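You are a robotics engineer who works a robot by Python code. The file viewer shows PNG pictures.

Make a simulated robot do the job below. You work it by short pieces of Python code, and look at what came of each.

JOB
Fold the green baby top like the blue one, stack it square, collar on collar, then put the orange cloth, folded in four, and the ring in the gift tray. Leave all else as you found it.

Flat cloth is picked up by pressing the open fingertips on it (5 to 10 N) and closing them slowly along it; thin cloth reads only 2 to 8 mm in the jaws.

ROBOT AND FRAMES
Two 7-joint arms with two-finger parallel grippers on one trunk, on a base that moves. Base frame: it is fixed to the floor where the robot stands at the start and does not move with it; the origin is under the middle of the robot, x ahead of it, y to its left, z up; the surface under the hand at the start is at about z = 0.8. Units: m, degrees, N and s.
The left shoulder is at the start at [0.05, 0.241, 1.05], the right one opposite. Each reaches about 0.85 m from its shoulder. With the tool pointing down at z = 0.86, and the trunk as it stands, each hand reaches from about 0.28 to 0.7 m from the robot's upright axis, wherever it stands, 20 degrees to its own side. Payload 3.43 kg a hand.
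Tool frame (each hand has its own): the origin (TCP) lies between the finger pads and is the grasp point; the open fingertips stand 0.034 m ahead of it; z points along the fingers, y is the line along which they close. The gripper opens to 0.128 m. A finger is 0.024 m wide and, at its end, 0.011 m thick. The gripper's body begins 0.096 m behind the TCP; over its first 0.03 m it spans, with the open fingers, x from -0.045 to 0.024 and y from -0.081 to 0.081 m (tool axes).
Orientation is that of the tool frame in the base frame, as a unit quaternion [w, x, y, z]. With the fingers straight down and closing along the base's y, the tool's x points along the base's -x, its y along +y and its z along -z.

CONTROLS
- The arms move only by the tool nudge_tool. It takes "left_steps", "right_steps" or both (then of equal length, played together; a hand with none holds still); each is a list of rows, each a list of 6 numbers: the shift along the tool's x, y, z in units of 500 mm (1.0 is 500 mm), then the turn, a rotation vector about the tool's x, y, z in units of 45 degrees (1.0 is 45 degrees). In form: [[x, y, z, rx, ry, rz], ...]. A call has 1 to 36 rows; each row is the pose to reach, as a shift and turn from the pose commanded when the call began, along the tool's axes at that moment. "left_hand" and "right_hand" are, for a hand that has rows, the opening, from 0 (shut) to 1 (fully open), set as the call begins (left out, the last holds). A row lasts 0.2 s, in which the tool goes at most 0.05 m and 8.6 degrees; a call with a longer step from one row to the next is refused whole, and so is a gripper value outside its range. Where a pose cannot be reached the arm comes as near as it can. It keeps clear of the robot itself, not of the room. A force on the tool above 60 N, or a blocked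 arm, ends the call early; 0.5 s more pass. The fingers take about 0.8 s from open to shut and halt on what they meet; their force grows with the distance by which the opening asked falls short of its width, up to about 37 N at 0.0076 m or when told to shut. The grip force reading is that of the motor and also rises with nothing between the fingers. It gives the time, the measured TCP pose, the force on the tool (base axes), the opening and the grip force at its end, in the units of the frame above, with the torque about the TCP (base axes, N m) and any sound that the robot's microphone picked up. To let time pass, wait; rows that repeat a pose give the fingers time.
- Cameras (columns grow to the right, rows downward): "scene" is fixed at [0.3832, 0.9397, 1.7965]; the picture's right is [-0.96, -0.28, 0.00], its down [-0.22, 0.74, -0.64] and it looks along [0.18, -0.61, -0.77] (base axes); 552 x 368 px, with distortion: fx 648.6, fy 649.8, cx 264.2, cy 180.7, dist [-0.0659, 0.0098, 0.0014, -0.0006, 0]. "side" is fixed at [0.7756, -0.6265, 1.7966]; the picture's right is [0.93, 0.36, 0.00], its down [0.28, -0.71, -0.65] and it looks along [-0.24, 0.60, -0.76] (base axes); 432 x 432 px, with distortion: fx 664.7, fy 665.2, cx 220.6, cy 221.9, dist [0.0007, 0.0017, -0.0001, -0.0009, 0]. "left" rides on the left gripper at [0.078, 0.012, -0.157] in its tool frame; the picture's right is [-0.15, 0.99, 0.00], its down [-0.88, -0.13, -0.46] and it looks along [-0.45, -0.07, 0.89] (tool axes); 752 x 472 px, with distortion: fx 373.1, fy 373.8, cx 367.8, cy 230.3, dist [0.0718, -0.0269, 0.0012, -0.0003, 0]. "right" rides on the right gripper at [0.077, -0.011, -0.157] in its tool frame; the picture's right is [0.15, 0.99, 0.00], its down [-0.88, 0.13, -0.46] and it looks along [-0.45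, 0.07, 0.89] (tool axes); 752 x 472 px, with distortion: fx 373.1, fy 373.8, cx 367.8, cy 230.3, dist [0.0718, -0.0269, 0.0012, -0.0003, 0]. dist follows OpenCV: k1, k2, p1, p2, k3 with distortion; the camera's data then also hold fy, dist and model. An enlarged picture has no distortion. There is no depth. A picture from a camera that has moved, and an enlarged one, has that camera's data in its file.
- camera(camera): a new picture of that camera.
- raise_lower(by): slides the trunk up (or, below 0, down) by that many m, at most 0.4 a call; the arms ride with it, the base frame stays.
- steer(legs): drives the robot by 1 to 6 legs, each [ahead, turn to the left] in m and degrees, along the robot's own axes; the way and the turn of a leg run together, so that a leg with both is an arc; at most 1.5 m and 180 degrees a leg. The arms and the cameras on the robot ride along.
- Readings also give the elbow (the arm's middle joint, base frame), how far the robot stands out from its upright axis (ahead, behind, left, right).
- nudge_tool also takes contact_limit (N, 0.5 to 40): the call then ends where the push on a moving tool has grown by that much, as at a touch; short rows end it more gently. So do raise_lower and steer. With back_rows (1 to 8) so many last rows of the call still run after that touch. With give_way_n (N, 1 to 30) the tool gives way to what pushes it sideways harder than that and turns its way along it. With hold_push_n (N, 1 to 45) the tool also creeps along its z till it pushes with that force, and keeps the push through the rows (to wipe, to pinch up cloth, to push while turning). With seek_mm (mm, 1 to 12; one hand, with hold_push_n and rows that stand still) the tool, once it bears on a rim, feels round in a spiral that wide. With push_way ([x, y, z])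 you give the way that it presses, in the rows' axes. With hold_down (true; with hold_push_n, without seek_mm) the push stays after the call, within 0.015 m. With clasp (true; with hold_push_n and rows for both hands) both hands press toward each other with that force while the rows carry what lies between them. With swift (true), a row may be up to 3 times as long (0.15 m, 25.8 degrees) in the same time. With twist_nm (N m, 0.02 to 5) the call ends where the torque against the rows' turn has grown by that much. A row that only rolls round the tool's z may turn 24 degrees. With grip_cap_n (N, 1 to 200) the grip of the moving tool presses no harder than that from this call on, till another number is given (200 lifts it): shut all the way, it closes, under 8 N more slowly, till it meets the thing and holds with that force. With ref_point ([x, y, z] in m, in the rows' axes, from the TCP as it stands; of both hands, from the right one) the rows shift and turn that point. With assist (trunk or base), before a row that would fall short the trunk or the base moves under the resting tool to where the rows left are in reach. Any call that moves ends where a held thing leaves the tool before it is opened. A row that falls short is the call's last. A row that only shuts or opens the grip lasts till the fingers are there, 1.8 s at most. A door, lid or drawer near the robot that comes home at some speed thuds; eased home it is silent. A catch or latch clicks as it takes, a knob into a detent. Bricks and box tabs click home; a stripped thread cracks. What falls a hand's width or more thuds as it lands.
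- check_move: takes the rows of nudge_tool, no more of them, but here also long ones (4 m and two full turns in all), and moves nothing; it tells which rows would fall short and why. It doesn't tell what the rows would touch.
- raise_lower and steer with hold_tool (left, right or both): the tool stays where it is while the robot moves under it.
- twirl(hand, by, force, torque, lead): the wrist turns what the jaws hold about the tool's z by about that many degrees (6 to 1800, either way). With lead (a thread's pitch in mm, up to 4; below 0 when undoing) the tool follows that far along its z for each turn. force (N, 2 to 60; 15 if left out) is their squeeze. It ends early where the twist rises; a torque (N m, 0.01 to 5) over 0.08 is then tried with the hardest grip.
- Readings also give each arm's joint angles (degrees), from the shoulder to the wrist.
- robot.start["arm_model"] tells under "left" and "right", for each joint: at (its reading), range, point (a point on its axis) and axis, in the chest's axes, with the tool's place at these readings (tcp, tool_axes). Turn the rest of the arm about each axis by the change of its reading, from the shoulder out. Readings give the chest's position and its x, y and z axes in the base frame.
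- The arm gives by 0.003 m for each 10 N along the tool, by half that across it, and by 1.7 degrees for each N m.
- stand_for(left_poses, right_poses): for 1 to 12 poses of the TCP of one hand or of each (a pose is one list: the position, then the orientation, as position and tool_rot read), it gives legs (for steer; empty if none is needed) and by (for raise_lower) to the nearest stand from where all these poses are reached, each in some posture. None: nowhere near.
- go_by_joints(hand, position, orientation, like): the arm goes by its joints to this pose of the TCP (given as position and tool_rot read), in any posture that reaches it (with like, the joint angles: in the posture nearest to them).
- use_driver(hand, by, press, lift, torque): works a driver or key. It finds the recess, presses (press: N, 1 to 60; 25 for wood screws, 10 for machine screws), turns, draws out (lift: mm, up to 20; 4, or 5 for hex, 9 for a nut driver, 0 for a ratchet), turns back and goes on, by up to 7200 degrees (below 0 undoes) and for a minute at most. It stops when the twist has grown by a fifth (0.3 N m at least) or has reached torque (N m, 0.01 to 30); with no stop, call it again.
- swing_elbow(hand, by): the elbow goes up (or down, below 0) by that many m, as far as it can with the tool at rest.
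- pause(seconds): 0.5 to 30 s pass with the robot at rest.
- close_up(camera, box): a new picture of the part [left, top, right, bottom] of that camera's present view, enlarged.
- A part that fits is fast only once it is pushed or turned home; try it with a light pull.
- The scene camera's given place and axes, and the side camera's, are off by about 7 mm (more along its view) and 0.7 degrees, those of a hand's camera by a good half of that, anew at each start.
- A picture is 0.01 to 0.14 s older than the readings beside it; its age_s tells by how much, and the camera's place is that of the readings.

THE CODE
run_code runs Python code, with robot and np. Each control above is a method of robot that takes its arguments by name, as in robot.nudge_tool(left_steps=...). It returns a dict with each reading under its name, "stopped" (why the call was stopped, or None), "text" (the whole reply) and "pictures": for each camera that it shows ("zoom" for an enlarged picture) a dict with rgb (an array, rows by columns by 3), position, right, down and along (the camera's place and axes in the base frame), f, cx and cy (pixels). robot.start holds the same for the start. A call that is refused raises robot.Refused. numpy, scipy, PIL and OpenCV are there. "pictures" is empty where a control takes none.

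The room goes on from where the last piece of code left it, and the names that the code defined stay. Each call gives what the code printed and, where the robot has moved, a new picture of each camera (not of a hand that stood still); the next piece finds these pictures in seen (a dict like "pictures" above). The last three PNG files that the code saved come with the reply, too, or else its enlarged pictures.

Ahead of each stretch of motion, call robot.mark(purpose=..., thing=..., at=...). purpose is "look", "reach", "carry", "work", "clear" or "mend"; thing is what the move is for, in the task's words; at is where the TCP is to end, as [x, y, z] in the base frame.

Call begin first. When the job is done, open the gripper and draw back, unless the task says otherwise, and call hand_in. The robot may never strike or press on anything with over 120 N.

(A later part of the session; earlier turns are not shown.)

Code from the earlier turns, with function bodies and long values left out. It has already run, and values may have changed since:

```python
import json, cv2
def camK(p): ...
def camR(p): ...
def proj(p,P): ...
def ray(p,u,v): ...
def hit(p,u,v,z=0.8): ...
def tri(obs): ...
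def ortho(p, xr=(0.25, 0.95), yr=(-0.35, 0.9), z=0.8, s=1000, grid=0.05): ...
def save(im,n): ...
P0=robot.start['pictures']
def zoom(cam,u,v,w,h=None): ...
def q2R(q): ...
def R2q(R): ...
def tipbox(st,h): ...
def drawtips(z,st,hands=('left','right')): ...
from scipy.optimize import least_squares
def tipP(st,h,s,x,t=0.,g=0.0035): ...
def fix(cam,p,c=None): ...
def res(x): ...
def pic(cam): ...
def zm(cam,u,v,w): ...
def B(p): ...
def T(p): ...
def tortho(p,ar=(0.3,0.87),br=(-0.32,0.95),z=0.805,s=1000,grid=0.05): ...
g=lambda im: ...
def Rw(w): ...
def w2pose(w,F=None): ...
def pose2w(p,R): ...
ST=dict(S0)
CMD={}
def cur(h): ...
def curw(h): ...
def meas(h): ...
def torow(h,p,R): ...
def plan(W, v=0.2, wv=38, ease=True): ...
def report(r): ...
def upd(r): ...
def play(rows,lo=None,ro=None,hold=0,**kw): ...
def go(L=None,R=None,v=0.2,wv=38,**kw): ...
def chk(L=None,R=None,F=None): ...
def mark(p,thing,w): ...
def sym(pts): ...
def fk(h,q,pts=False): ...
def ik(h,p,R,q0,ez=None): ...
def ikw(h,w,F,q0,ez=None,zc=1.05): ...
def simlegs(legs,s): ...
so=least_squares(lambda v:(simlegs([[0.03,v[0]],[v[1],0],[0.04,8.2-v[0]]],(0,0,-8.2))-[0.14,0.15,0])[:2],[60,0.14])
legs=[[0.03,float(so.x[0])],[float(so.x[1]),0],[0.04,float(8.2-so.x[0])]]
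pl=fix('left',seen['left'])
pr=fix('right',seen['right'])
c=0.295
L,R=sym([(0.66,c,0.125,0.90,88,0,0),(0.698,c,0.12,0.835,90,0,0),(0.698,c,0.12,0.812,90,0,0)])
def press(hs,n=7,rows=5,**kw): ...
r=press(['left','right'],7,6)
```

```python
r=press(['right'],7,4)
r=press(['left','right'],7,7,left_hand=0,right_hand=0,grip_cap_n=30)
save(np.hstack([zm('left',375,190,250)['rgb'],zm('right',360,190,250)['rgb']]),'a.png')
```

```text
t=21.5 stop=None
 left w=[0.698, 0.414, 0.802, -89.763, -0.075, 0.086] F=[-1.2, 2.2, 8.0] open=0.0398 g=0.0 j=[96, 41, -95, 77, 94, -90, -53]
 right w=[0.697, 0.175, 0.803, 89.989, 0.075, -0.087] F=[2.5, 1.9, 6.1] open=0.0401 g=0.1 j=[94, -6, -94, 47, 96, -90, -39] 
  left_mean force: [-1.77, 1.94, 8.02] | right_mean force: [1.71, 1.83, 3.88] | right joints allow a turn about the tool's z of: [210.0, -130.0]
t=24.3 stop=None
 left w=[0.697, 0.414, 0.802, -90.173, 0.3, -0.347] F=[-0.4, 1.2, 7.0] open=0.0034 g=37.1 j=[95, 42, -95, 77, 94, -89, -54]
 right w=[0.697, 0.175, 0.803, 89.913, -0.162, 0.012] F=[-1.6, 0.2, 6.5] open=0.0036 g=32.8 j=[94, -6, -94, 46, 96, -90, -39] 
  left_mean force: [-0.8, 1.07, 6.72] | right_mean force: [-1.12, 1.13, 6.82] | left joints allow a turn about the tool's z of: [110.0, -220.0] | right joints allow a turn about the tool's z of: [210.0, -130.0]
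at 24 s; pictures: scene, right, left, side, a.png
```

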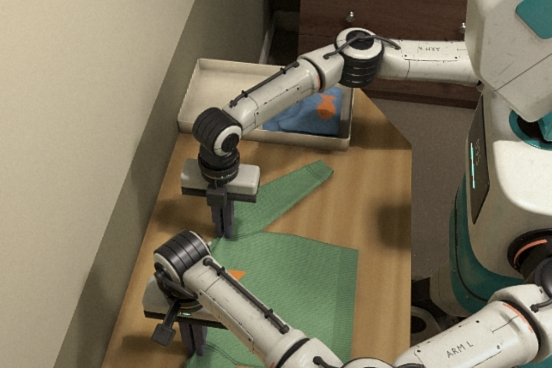

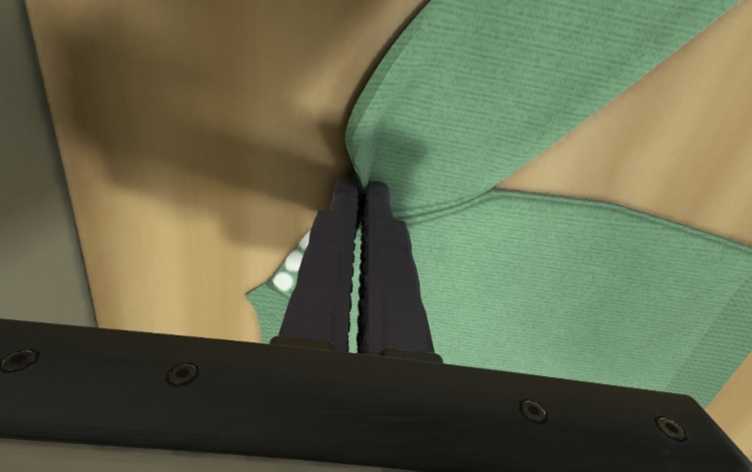

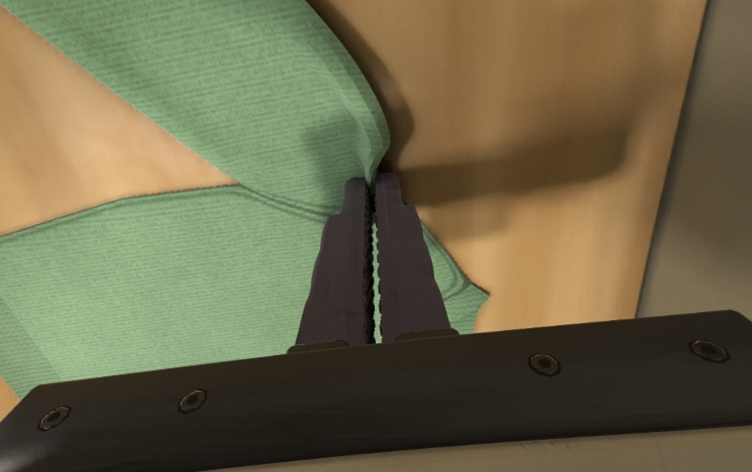

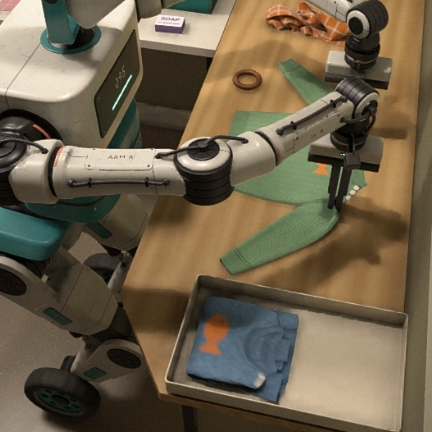

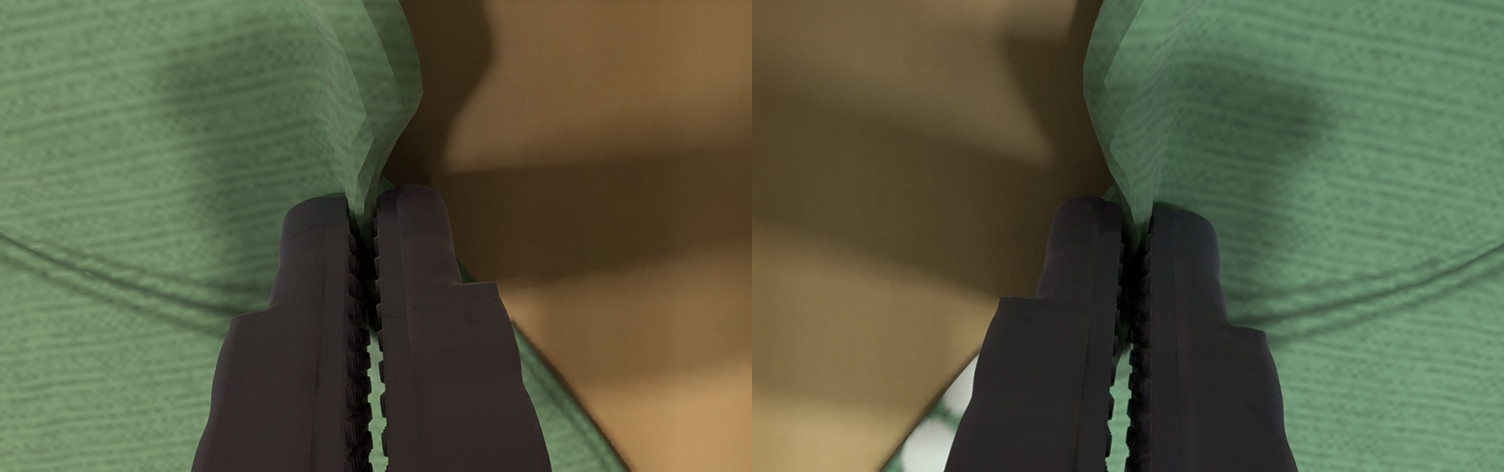

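```python
L,R=sym([(0.70,c,0.118,0.88,90,5,0),(0.71,0.285,0.117,1.0,90,22,0),(0.725,0.25,0.117,1.11,90,37,0),(0.735,0.21,0.117,1.15,90,40,0)])
chk(L,R)
mark('work','green baby top',L[-1])
r=go(L,R,v=0.16)
```

```text
every row is in reach
t=27.4 stop=None
 left w=[0.738, 0.325, 1.145, -90.01, 39.732, 0.546] F=[-1.1, -0.8, 1.7] open=0.0032 g=37.0 j=[124, 33, -82, 84, 84, -95, -40]
 right w=[0.735, 0.093, 1.147, 90.346, 40.131, 0.229] F=[0.3, -0.0, 0.2] open=0.0036 g=31.5 j=[126, 14, -84, 73, 85, -92, -32] 
  left joints allow a turn about the tool's z of: [130.0, -210.0] | right joints allow a turn about the tool's z of: [200.0, -140.0]
at 27 s; pictures: scene, right, left, side
```

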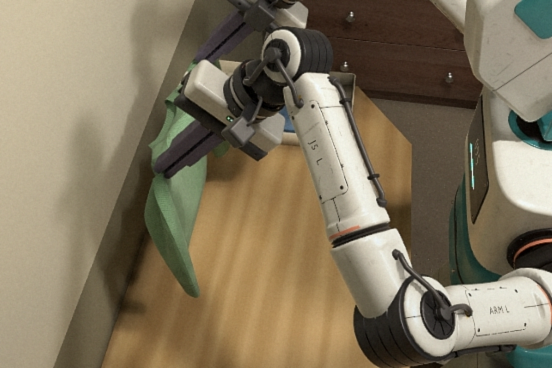

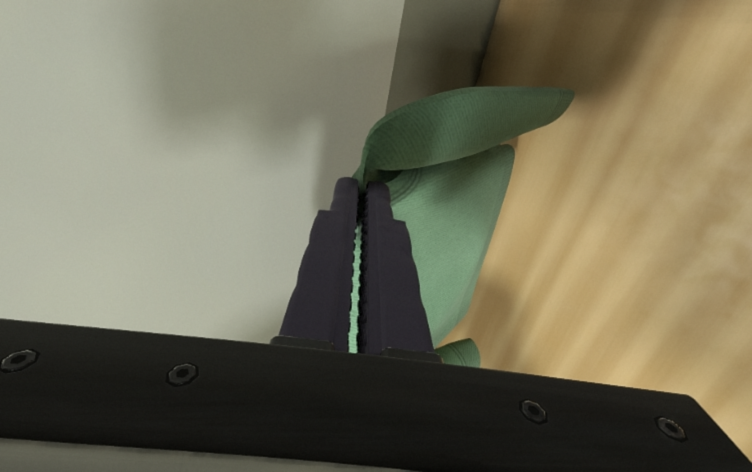

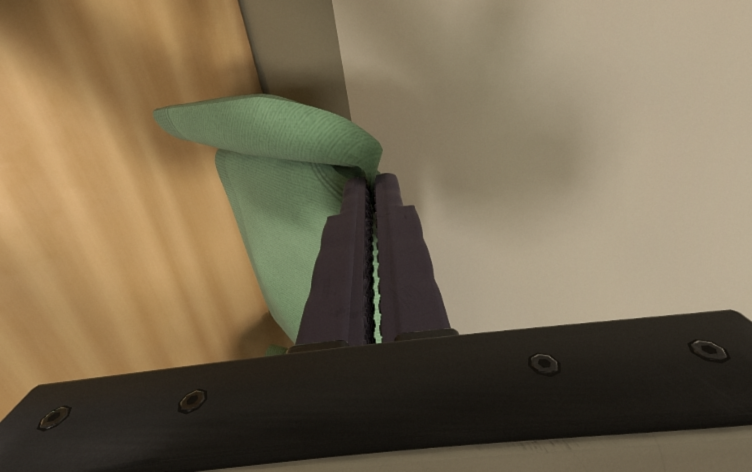

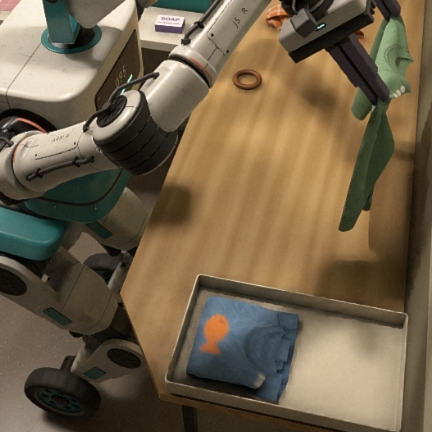

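```python
S=fix('side',seen['side']);C=fix('scene',seen['scene']);pl=fix('left',seen['left']);pr=fix('right',seen['right'])
for n,o in [('cuffR',[(pr,574,93),(S,343,231)]),('hemR',[(pr,513,146),(S,366,210)]),('cuffL',[(pl,154,112),(C,197,297)])]:
    X,e=tri(o);print(n,T(X),e)
save(np.hstack([zm('side',375,120,240)['rgb'],np.vstack([zm('scene',190,190,360)['rgb'],np.zeros((64,552,3),np.uint8)])]),'a.png')
```

```text
cuffR [0.7136 0.0348 0.895 ] [0.0039, 0.0039]
hemR [0.7493 0.0935 0.8942] [0.0032, 0.0032]
cuffL [0.6979 0.3701 0.9007] [0.0015, 0.0015]
Traceback (most recent call last):
  File "code21", line 5, in <module>
    save(np.hstack([zm('side',375,120,240)['rgb'],np.vstack([zm('scene',190,190,360)['rgb'],np.zeros((64,552,3),np.uint8)])]),'a.png')
         ~~~~~~~~~^^^^^^^^^^^^^^^^^^^^^^^^^^^^^^^^^^^^^^^^^^^^^^^^^^^^^^^^^^^^^^^^^^^^^^^^^^^^^^^^^^^^^^^^^^^^^^^^^^^^^^^^^^^
ValueError: all the input array dimensions except for the concatenation axis must match exactly, but along dimension 0, the array at index 0 has size 432 and the array at index 1 has size 436
at 30 s; pictures: 083_zoom.png, 084_zoom.png
```

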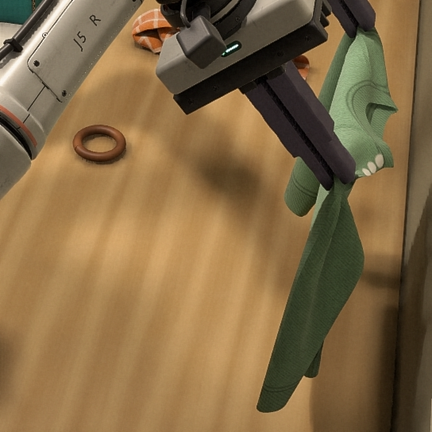

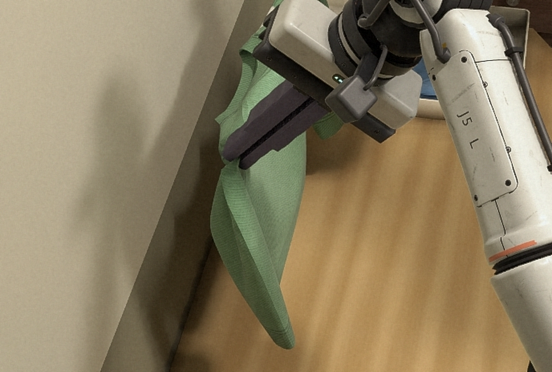

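```python
c2=0.20
L,R=sym([(0.757,c2,0.118,1.10,90,40,0),(0.745,c2,0.118,1.06,90,40,0),(0.70,c2,0.118,1.015,90,39,0),(0.60,c2,0.118,0.92,90,35,0),(0.525,c2,0.118,0.845,90,29,0),(0.492,c2,0.118,0.817,90,26,0)])
chk(L,R)
```

```text
left hand would fall short: row 5, 6 (row 5: joint 4 at its end (1 is at the shoulder); short by 0.024 m and 1.0 degrees; the last pose is in reach with the trunk moved by -0.15 m; with assist the robot looks for a place from which the rows are in reach)
at 30 s; pictures: scene, side
```

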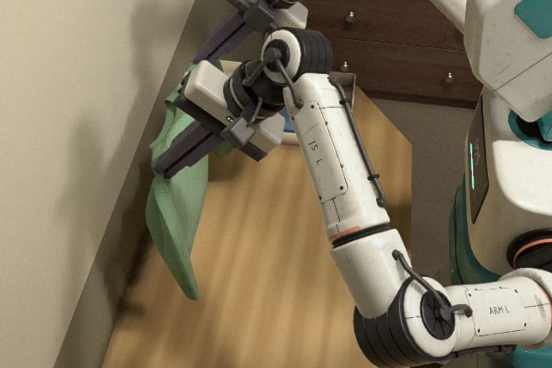

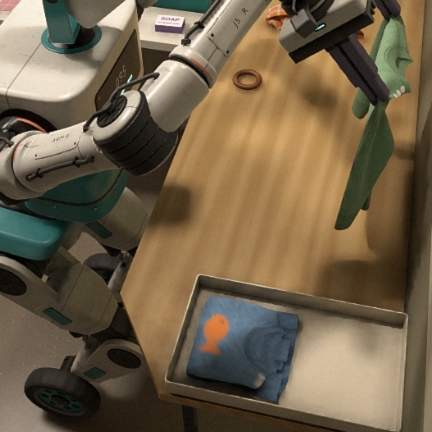

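```python
c2=0.18
L,R=sym([(0.757,c2+0.005,0.118,1.10,90,40,0),(0.745,c2,0.118,1.06,90,40,0),(0.70,c2,0.118,1.015,90,38,0),(0.60,c2,0.118,0.92,90,30,0),(0.525,c2,0.118,0.845,90,20,0),(0.492,c2,0.118,0.817,90,13,0)])
t=robot.check_move(left_steps=[torow('left',*w2pose(w)) for w in L],right_steps=[torow('right',*w2pose(w)) for w in R])['text'];print(t)
if 'every row' in t:
    mark('work','green baby top',L[-1])
    r=go(L,R,v=0.13)
```

```text
every row is in reach
t=34.6 stop=None
 left w=[0.491, 0.298, 0.817, -89.878, 13.012, -0.105] F=[0.1, 0.7, 0.8] open=0.0032 g=35.8 j=[101, 46, -94, 138, 85, -88, 4]
 right w=[0.493, 0.061, 0.813, 89.96, 12.876, 0.212] F=[-0.3, 0.9, -0.7] open=0.0034 g=31.4 j=[103, 31, -96, 131, 86, -85, 9] 
  left joints allow a turn about the tool's z of: [170.0, -170.0] | right joints allow a turn about the tool's z of: [160.0, -180.0]
at 35 s; pictures: scene, right, left, side
```

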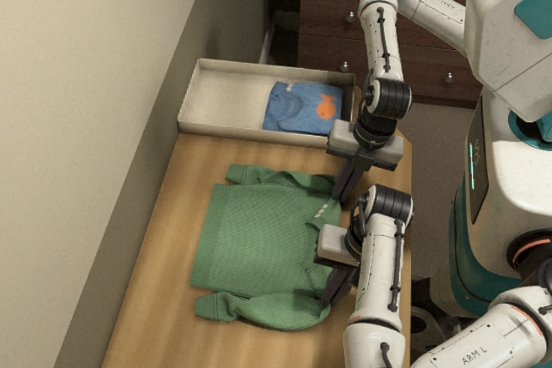

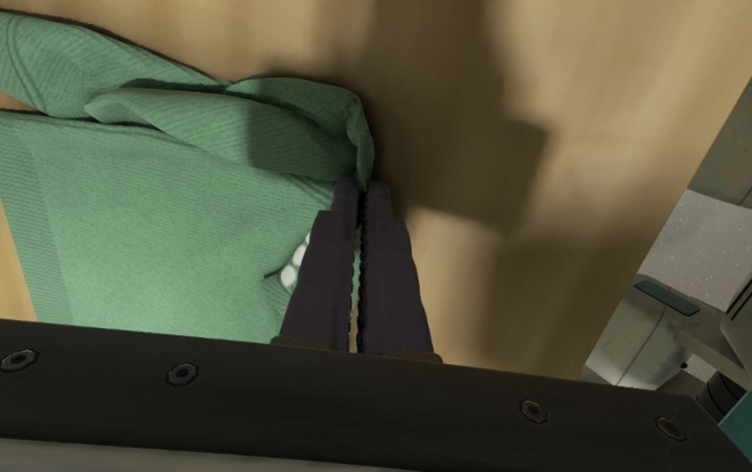

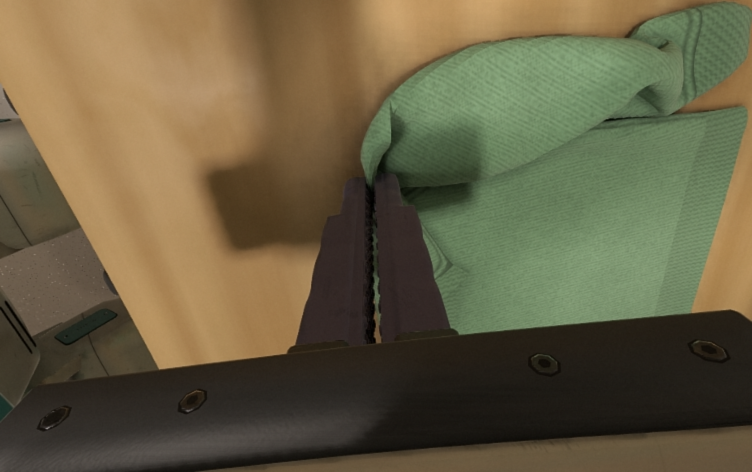

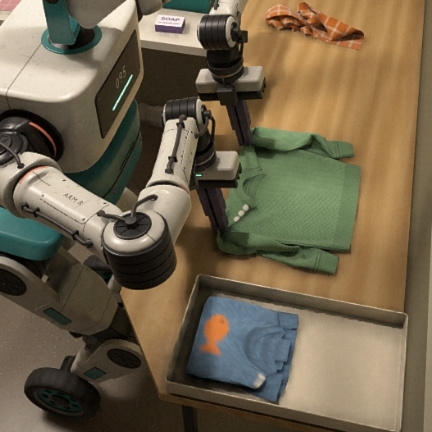

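```python
def look(ar=(0.36,0.84),br=(-0.08,0.44),z=0.808,s=1400,cams=('side','scene'),name='a.png',raw=True):
    ims=[];out={}
    for cam in cams:
        p=fix(cam,P0[cam]) if cam in('side','scene') else pic(cam)
        if cam in('side','scene'):
            uv=proj(p,B([[a,b,z] for a in ar for b in br]));lo=uv.min(0);hi=uv.max(0);H,W=p['rgb'].shape[:2]
            w=min(max(hi[0]-lo[0],(hi[1]-lo[1])*W/H)*0.95,W-1);p=zm(cam,*((lo+hi)/2),w)
        out[cam]=p;ims.append(tortho(p,ar,br,z,s))
    save(np.hstack(ims) if len(ims)<4 else np.vstack([np.hstack(ims[:2]),np.hstack(ims[2:])]),name);return out
V=look()
def big(ims,name,H=700): save(np.hstack([cv2.resize(i,(int(i.shape[1]*H/i.shape[0]),H),interpolation=cv2.INTER_CUBIC) for i in ims]),name)
big([zm('side',265,195,150)['rgb'],zm('scene',300,245,250)['rgb']],'b.png',600)
```

```text
at 35 s; pictures: a.png, b.png
```

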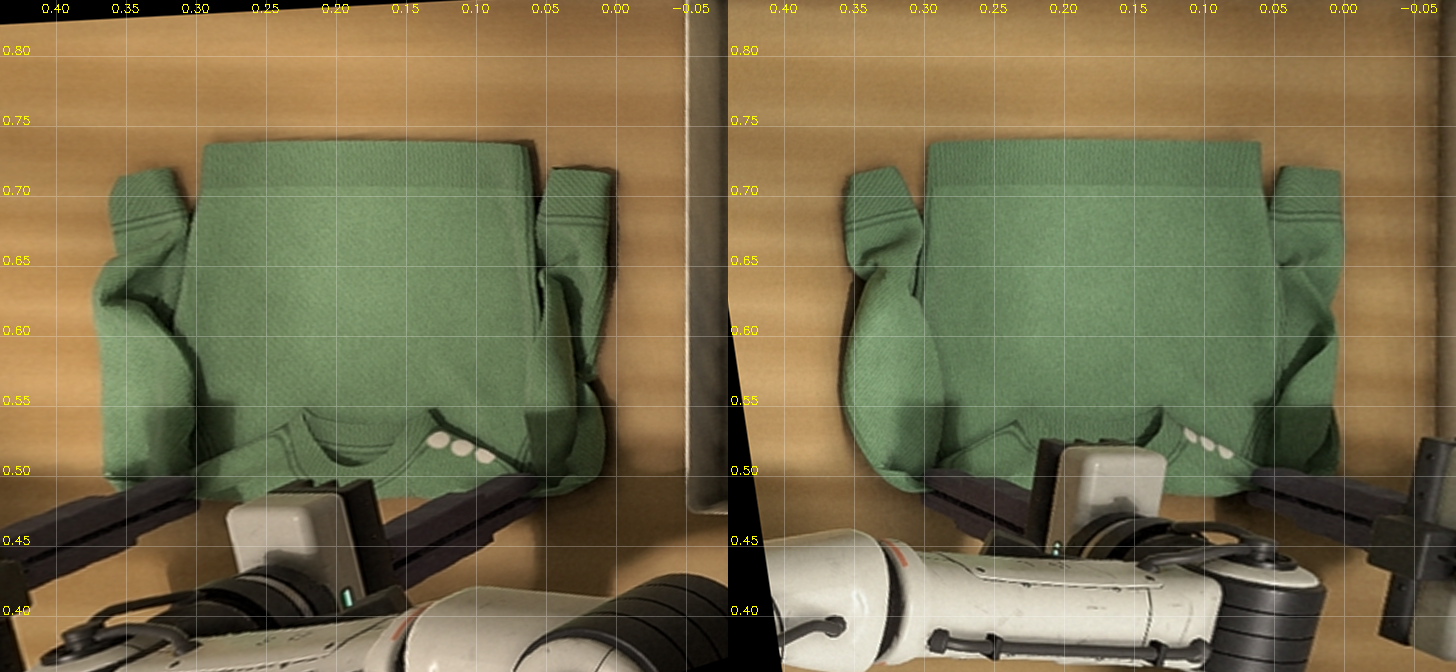

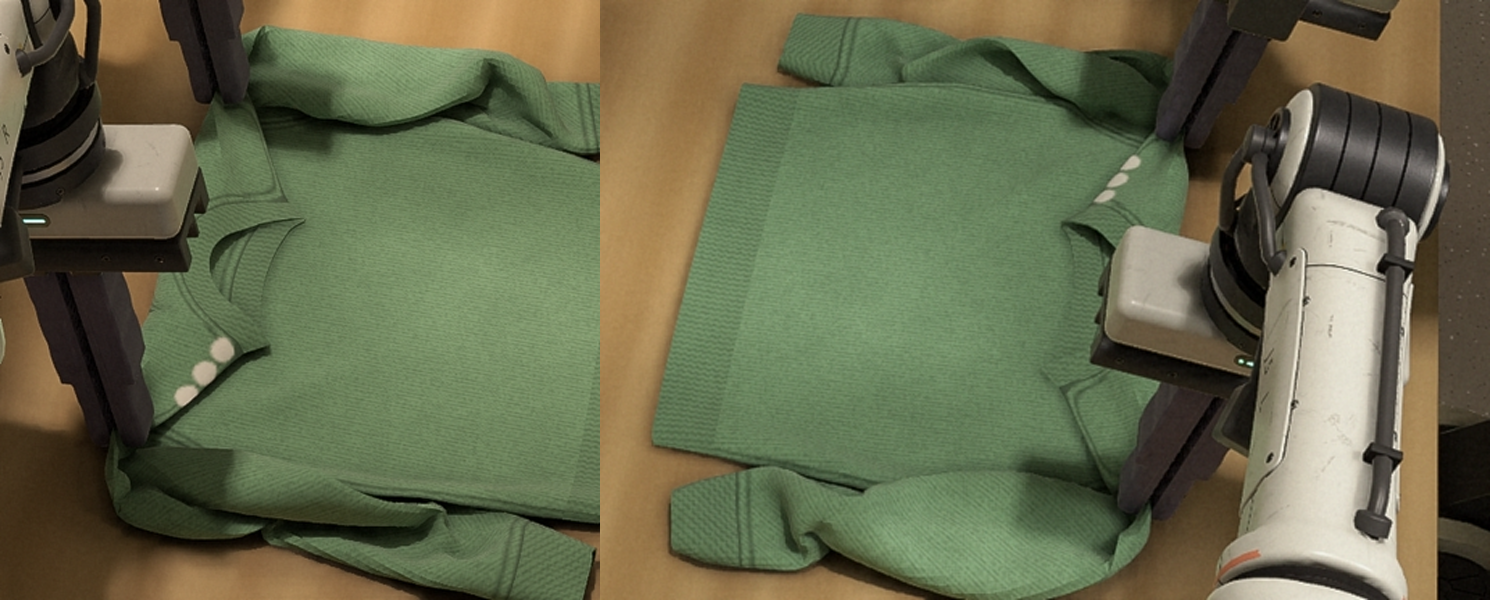

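```python
L,R=sym([(0.483,c2,0.115,0.813,90,10,0),(0.462,c2,0.105,0.812,90,3,0),(0.44,c2,0.102,0.815,90,-3,0),(0.43,c2,0.11,0.85,90,-5,0),(0.45,c2,0.14,0.92,85,0,0)])
def okk(L=None,R=None):
    t=robot.check_move(**{h+'_steps':[torow(h,*w2pose(w)) for w in l] for h,l in(('left',L),('right',R)) if l is not None})['text'];print(t);return 'every row' in t
if okk(L,R):
    mark('clear','green baby top',L[-1])
    rows=plan({'left':L,'right':R},v=0.08)
    rows={h:[curw(h)]*2+l for h,l in rows.items()}
    r=play(rows,lo=0.03,ro=0.03)
    V=look()
    big([zm('side',265,195,150)['rgb'],zm('scene',300,245,250)['rgb']],'b.png',600)
```

```text
every row is in reach
t=38.3 stop=None
 left w=[0.45, 0.32, 0.92, -85.216, -0.329, -0.152] F=[0.8, 2.4, -1.6] open=0.0303 g=0.0 j=[112, 50, -82, 129, 117, -100, -1]
 right w=[0.451, 0.039, 0.916, 85.041, 0.108, 0.232] F=[-0.6, 0.1, 0.2] open=0.0304 g=0.0 j=[111, 36, -83, 124, 115, -96, 4] 
  left joints allow a turn about the tool's z of: [170.0, -200.0] | right joints allow a turn about the tool's z of: [210.0, -180.0]
at 38 s; pictures: scene, right, left, side, a.png, b.png
```

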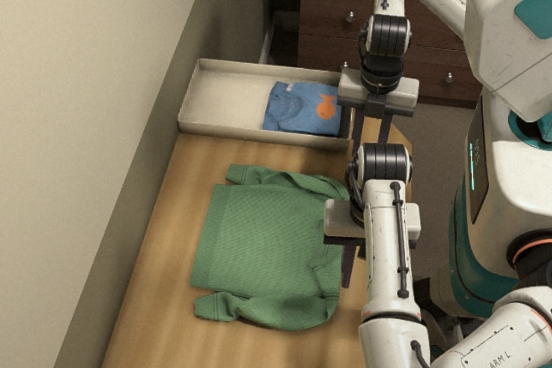

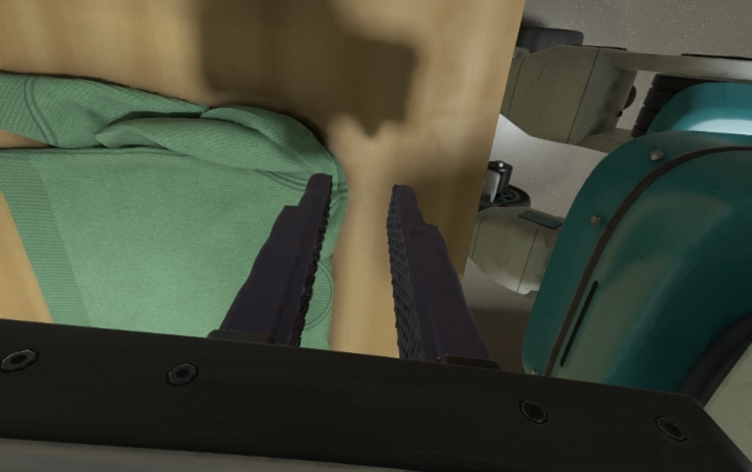

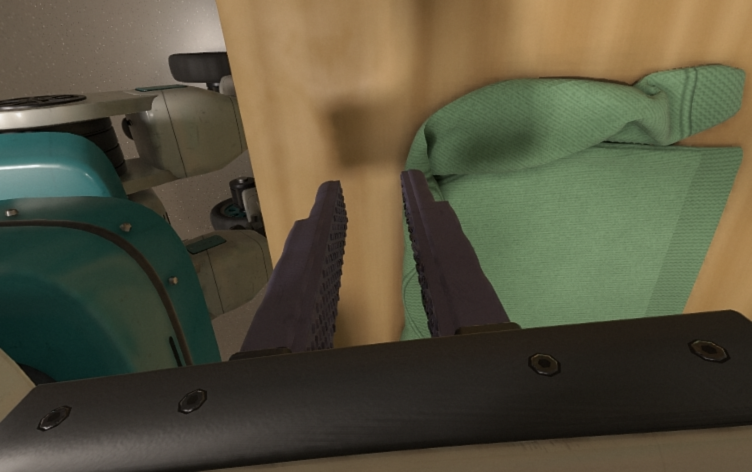

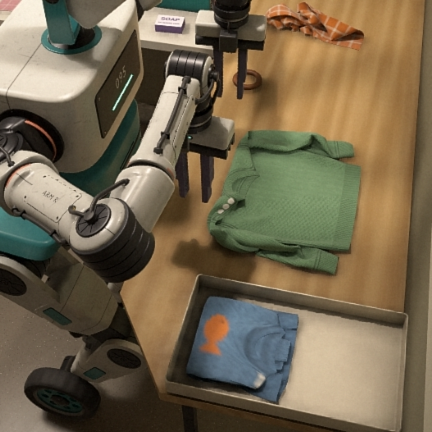

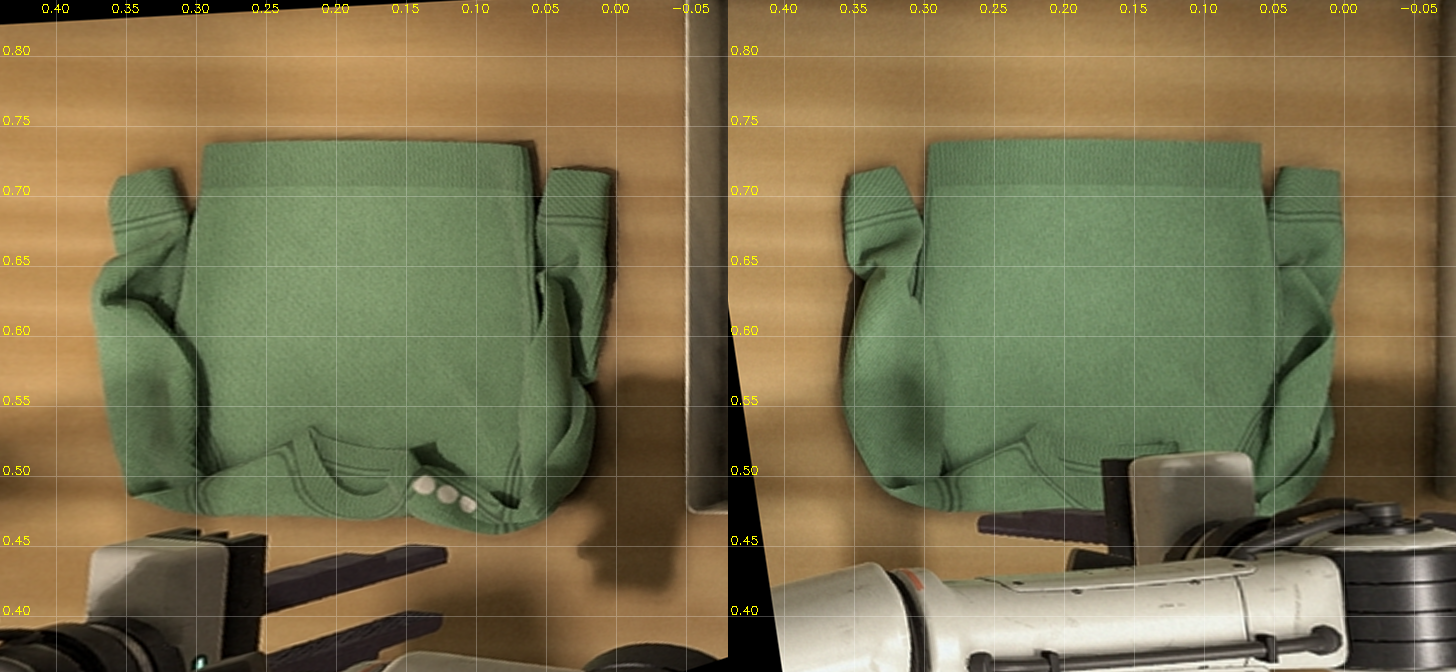

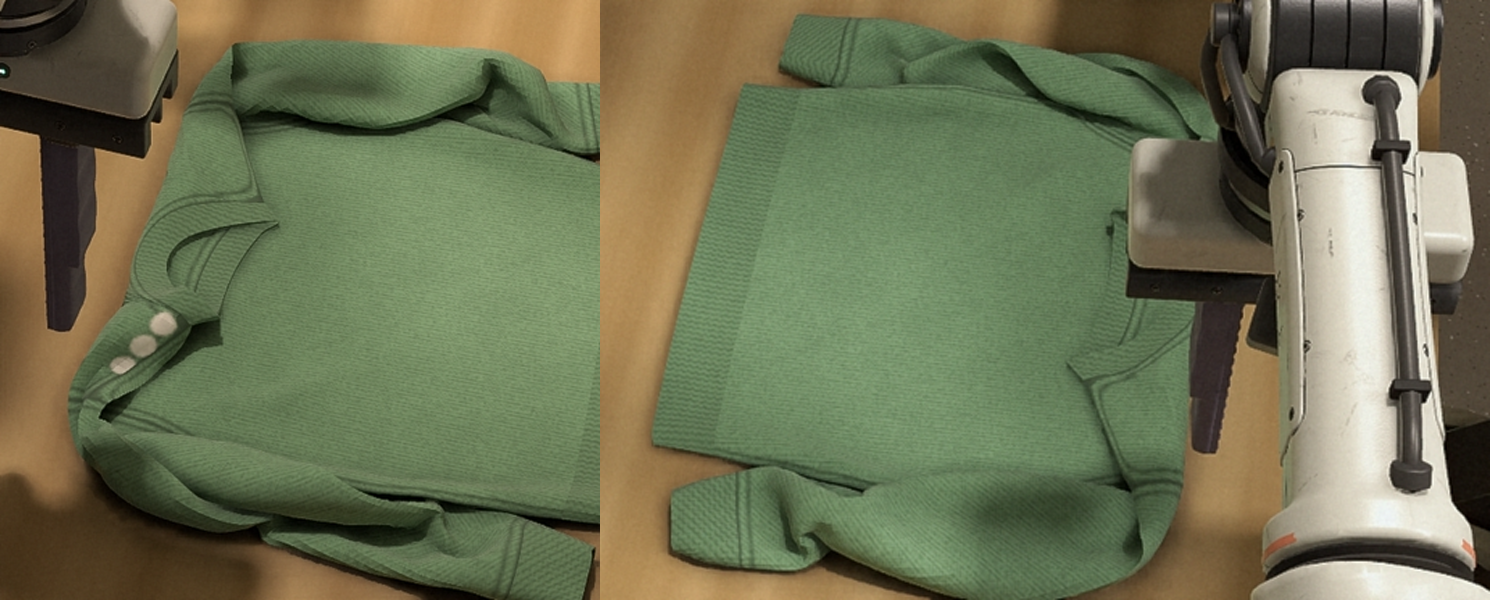

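```python
zs=zm('side',240,190,72);zc=zm('scene',320,245,92);zr_=zm('right',270,260,260);zl_=zm('left',470,260,260)
save(np.hstack([zs['rgb'],np.vstack([zc['rgb'],np.zeros((64,552,3),np.uint8)])[:432]]),'a.png');save(np.hstack([zl_['rgb'],zr_['rgb']]),'b.png')
zs2=zm('side',340,210,110);zc2=zm('scene',215,240,200)
save(np.hstack([zs2['rgb'],np.vstack([zc2['rgb'],np.zeros((64,552,3),np.uint8)])[:432]]),'c.png')
```

```text
at 38 s; pictures: a.png, b.png, c.png
```

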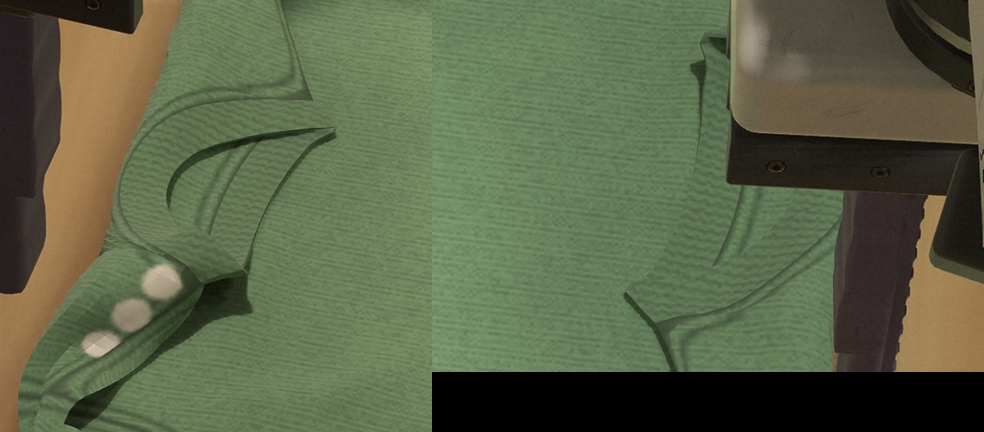

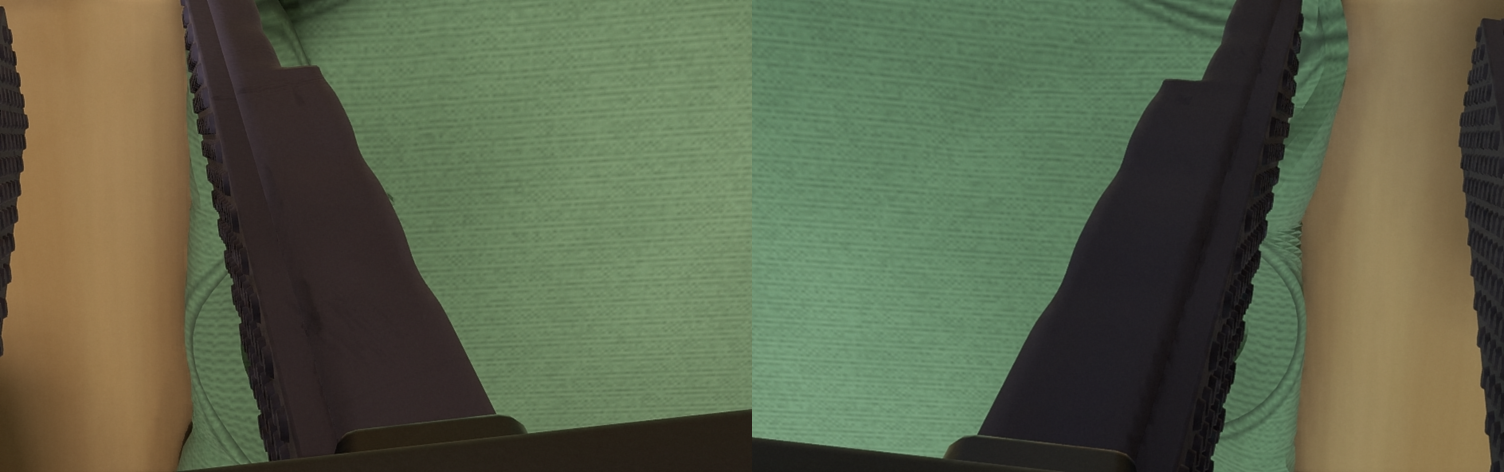

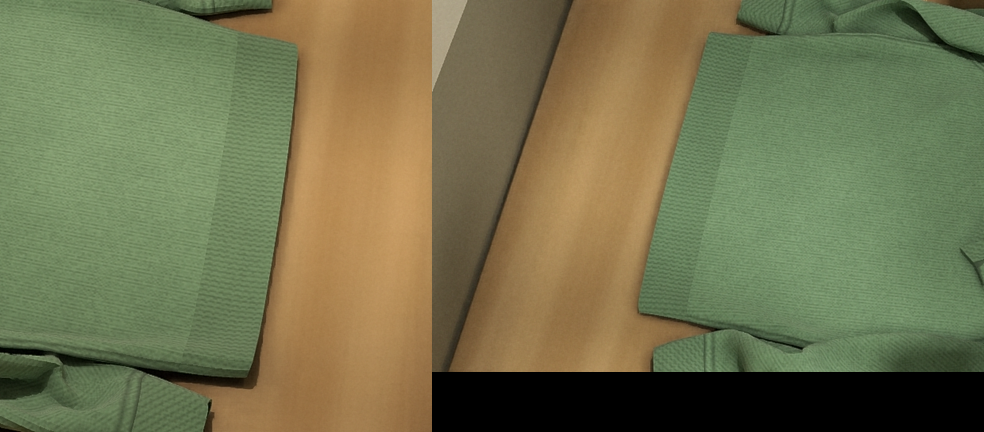

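```python
def t3(n,*o):
    X,e=tri(list(o));print(n,T(X),e);return T(X)
t3('colL',(zs,335,127),(zc,625-432,293));t3('colL2',(zs,311,98),(zc,657-432,324));t3('colR',(zs,245,270),(zc,703-432,36))
t3('hemL',(zs2,297,44),(zc2,638-432,311));t3('hemR',(zs2,249,376),(zc2,707-432,33))
```

```text
colL [0.5378 0.2197 0.8085] [0.0007, 0.0007]
colL2 [0.5271 0.2302 0.8098] [0.0006, 0.0006]
colR [0.5236 0.1326 0.8255] [0.0004, 0.0004]
hemL [0.7375 0.2957 0.8064] [0.0001, 0.0001]
hemR [0.7376 0.0633 0.81  ] [0.0011, 0.0011]
at 38 s; pictures: none, as the robot has not moved
```

```python
def play(rows,lo=None,ro=None,hold=0,**kw):
    rows={h:list(l)+[l[-1]]*hold for h,l in rows.items()};n=len(next(iter(rows.values())))
    for i in range(0,n,36):
        a={h+'_steps':[torow(h,*w2pose(w)) for w in l[i:i+36]] for h,l in rows.items()}
        if lo is not None: a['left_hand']=lo/0.128
        if ro is not None: a['right_hand']=ro/0.128
        r=robot.nudge_tool(**a,**kw);ST.update({k:v for k,v in r.items() if k!='pictures'})
        for h in rows: CMD.pop(h,None)
        if r['stopped']: break
    report(r);return r
def press(hs,n=7,rows=5,**kw):
    r=upd(robot.nudge_tool(**{h+'_steps':[[0.]*6]*rows for h in hs},hold_push_n=n,**kw))
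    for h in hs:
        Rr=q2R(r[h+'_tool_rot']);CMD[h]=(np.array(r[h+'_position'])+Rr[:,2]*0.0003*n,Rr)
    return r
CMD.clear()
c2=0.18
L1,R1=sym([(0.53,c2,0.075,0.88,90,0,7),(0.556,c2,0.054,0.83,90,0,8),(0.553,c2,0.054,0.809,90,0,8)])
L2,R2=sym([(0.52,c2,0.054,0.809,90,0,8),(0.47,c2,0.056,0.810,90,-3,8),(0.42,c2,0.06,0.811,90,-8,8),(0.405,c2,0.064,0.82,90,-10,8),(0.42,c2,0.11,0.90,90,-5,3)])
okk(L1+L2,R1+R2)
```

```text
every row is in reach
at 38 s; pictures: scene, side
```

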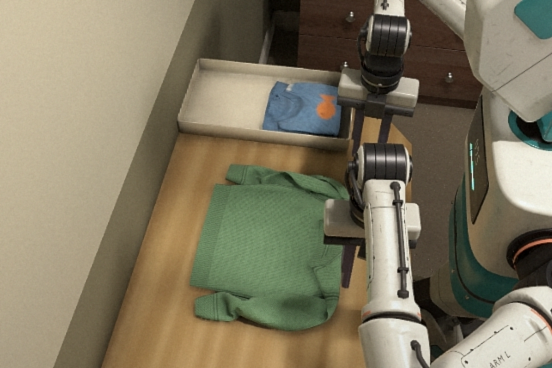

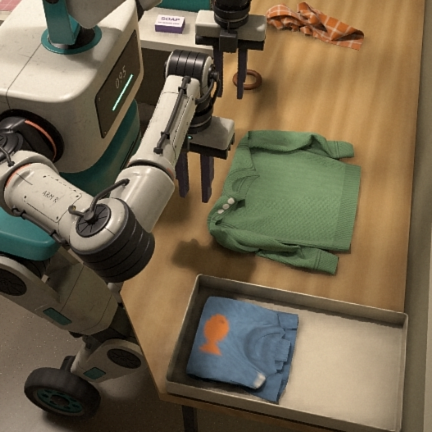

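```python
mark('mend','green baby top',L2[1])
r=go(L1,R1,lo=0.004,ro=0.004,v=0.15)
r=go(L2[:2],R2[:2],v=0.07)
big([zm('side',265,195,150)['rgb'],zm('scene',300,245,250)['rgb']],'b.png',600)
```

```text
t=40.7 stop=None
 left w=[0.554, 0.234, 0.81, -89.826, 0.178, -7.898] F=[-1.0, 2.2, -0.7] open=0.0121 g=0.2 j=[95, 37, -91, 112, 96, -83, -14]
 right w=[0.552, 0.126, 0.808, 90.087, -0.281, 7.496] F=[-0.9, -0.8, 2.0] open=0.0034 g=0.1 j=[96, 23, -93, 104, 97, -81, -11] 
  left joints allow a turn about the tool's z of: [150.0, -190.0] | right joints allow a turn about the tool's z of: [220.0, -160.0]
t=42.9 stop=None
 left w=[0.47, 0.236, 0.81, -89.901, -2.614, -8.193] F=[0.6, 1.7, 0.0] open=0.0041 g=0.1 j=[96, 41, -90, 127, 98, -82, -3]
 right w=[0.471, 0.124, 0.81, 89.85, -2.57, 8.237] F=[-0.5, 0.9, 0.6] open=0.0034 g=0.0 j=[96, 26, -91, 119, 98, -80, 1] 
  left joints allow a turn about the tool's z of: [170.0, -180.0] | right joints allow a turn about the tool's z of: [210.0, -170.0]
at 43 s; pictures: scene, right, left, side, b.png
```

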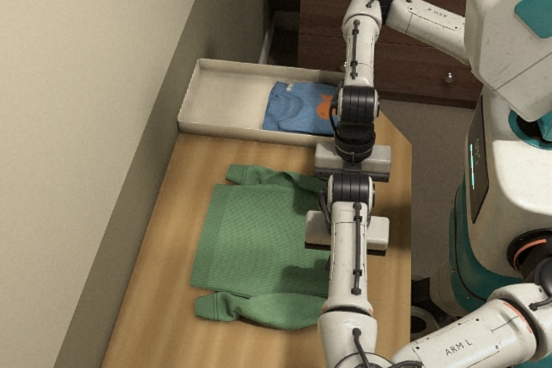

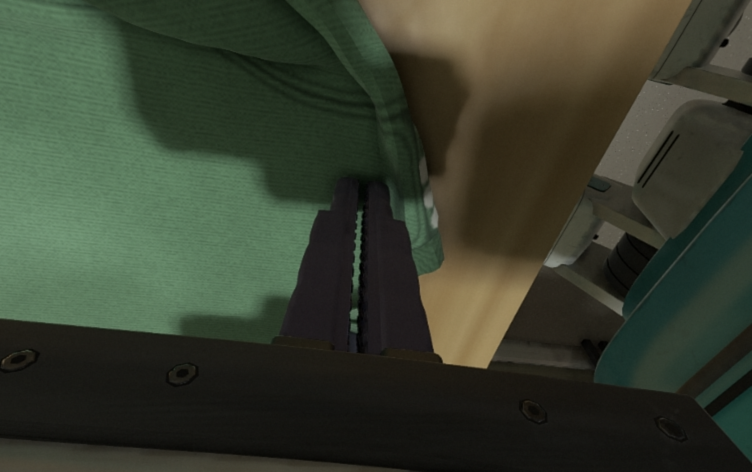

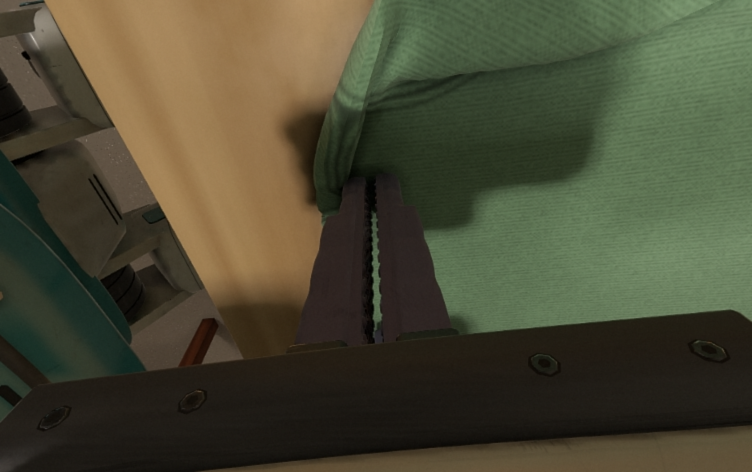

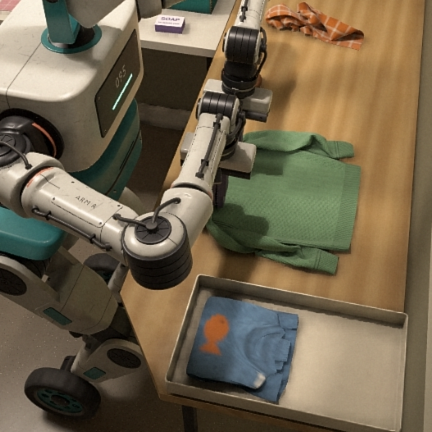

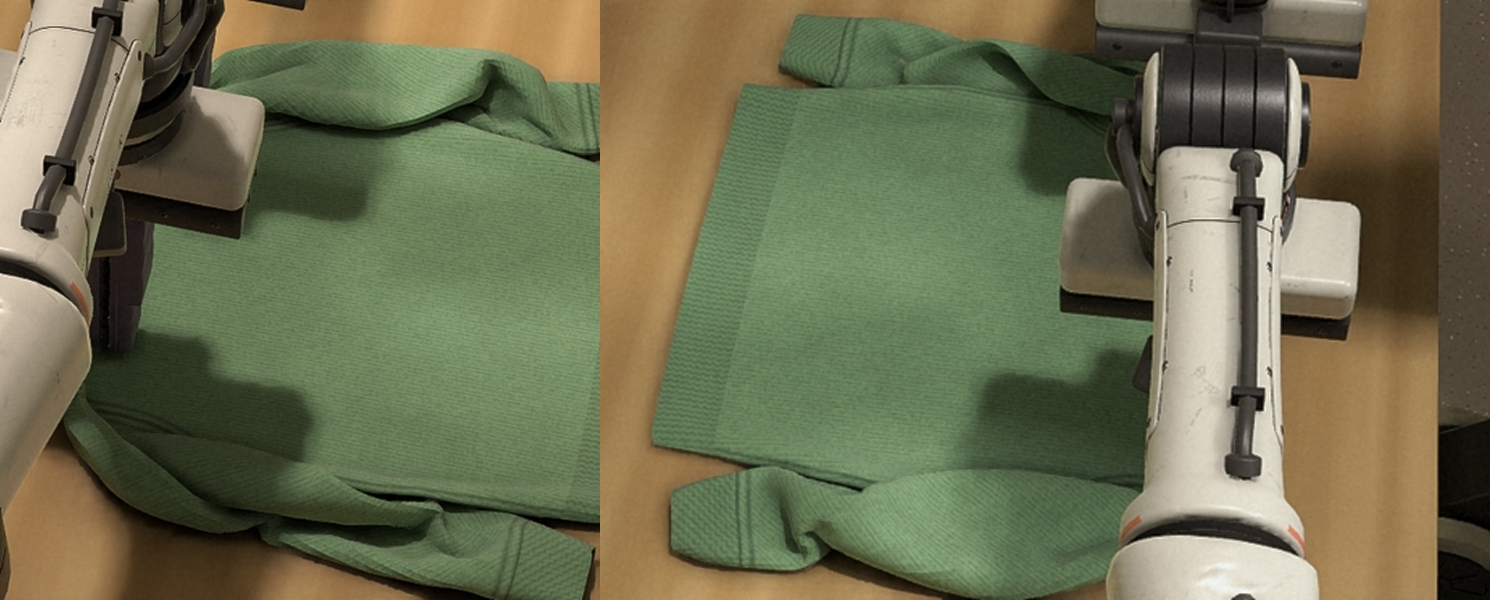

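```python
L2,R2=sym([(0.44,c2,0.057,0.810,90,-6,8),(0.412,c2,0.06,0.811,90,-8,8),(0.40,c2,0.065,0.825,90,-10,8),(0.41,c2,0.11,0.88,90,-6,4),(0.45,c2,0.16,0.92,90,0,0)])
if okk(L2,R2):
    mark('mend','green baby top',L2[-1])
    r=go(L2,R2,v=0.1)
    V=look()
    big([zm('side',265,195,170)['rgb'],zm('scene',300,245,250)['rgb']],'b.png',600)
```

```text
every row is in reach
t=46.1 stop=None
 left w=[0.451, 0.341, 0.92, -90.173, -0.162, 0.012] F=[-0.3, 0.6, -3.0] open=0.0041 g=0.0 j=[110, 54, -81, 130, 116, -101, -9]
 right w=[0.451, 0.02, 0.921, 89.989, 0.012, 0.162] F=[0.4, -0.2, 0.2] open=0.0034 g=0.1 j=[110, 39, -81, 125, 115, -98, -3] 
  left joints allow a turn about the tool's z of: [170.0, -190.0] | right joints allow a turn about the tool's z of: [220.0, -170.0]
at 46 s; pictures: scene, right, left, side, a.png, b.png
```

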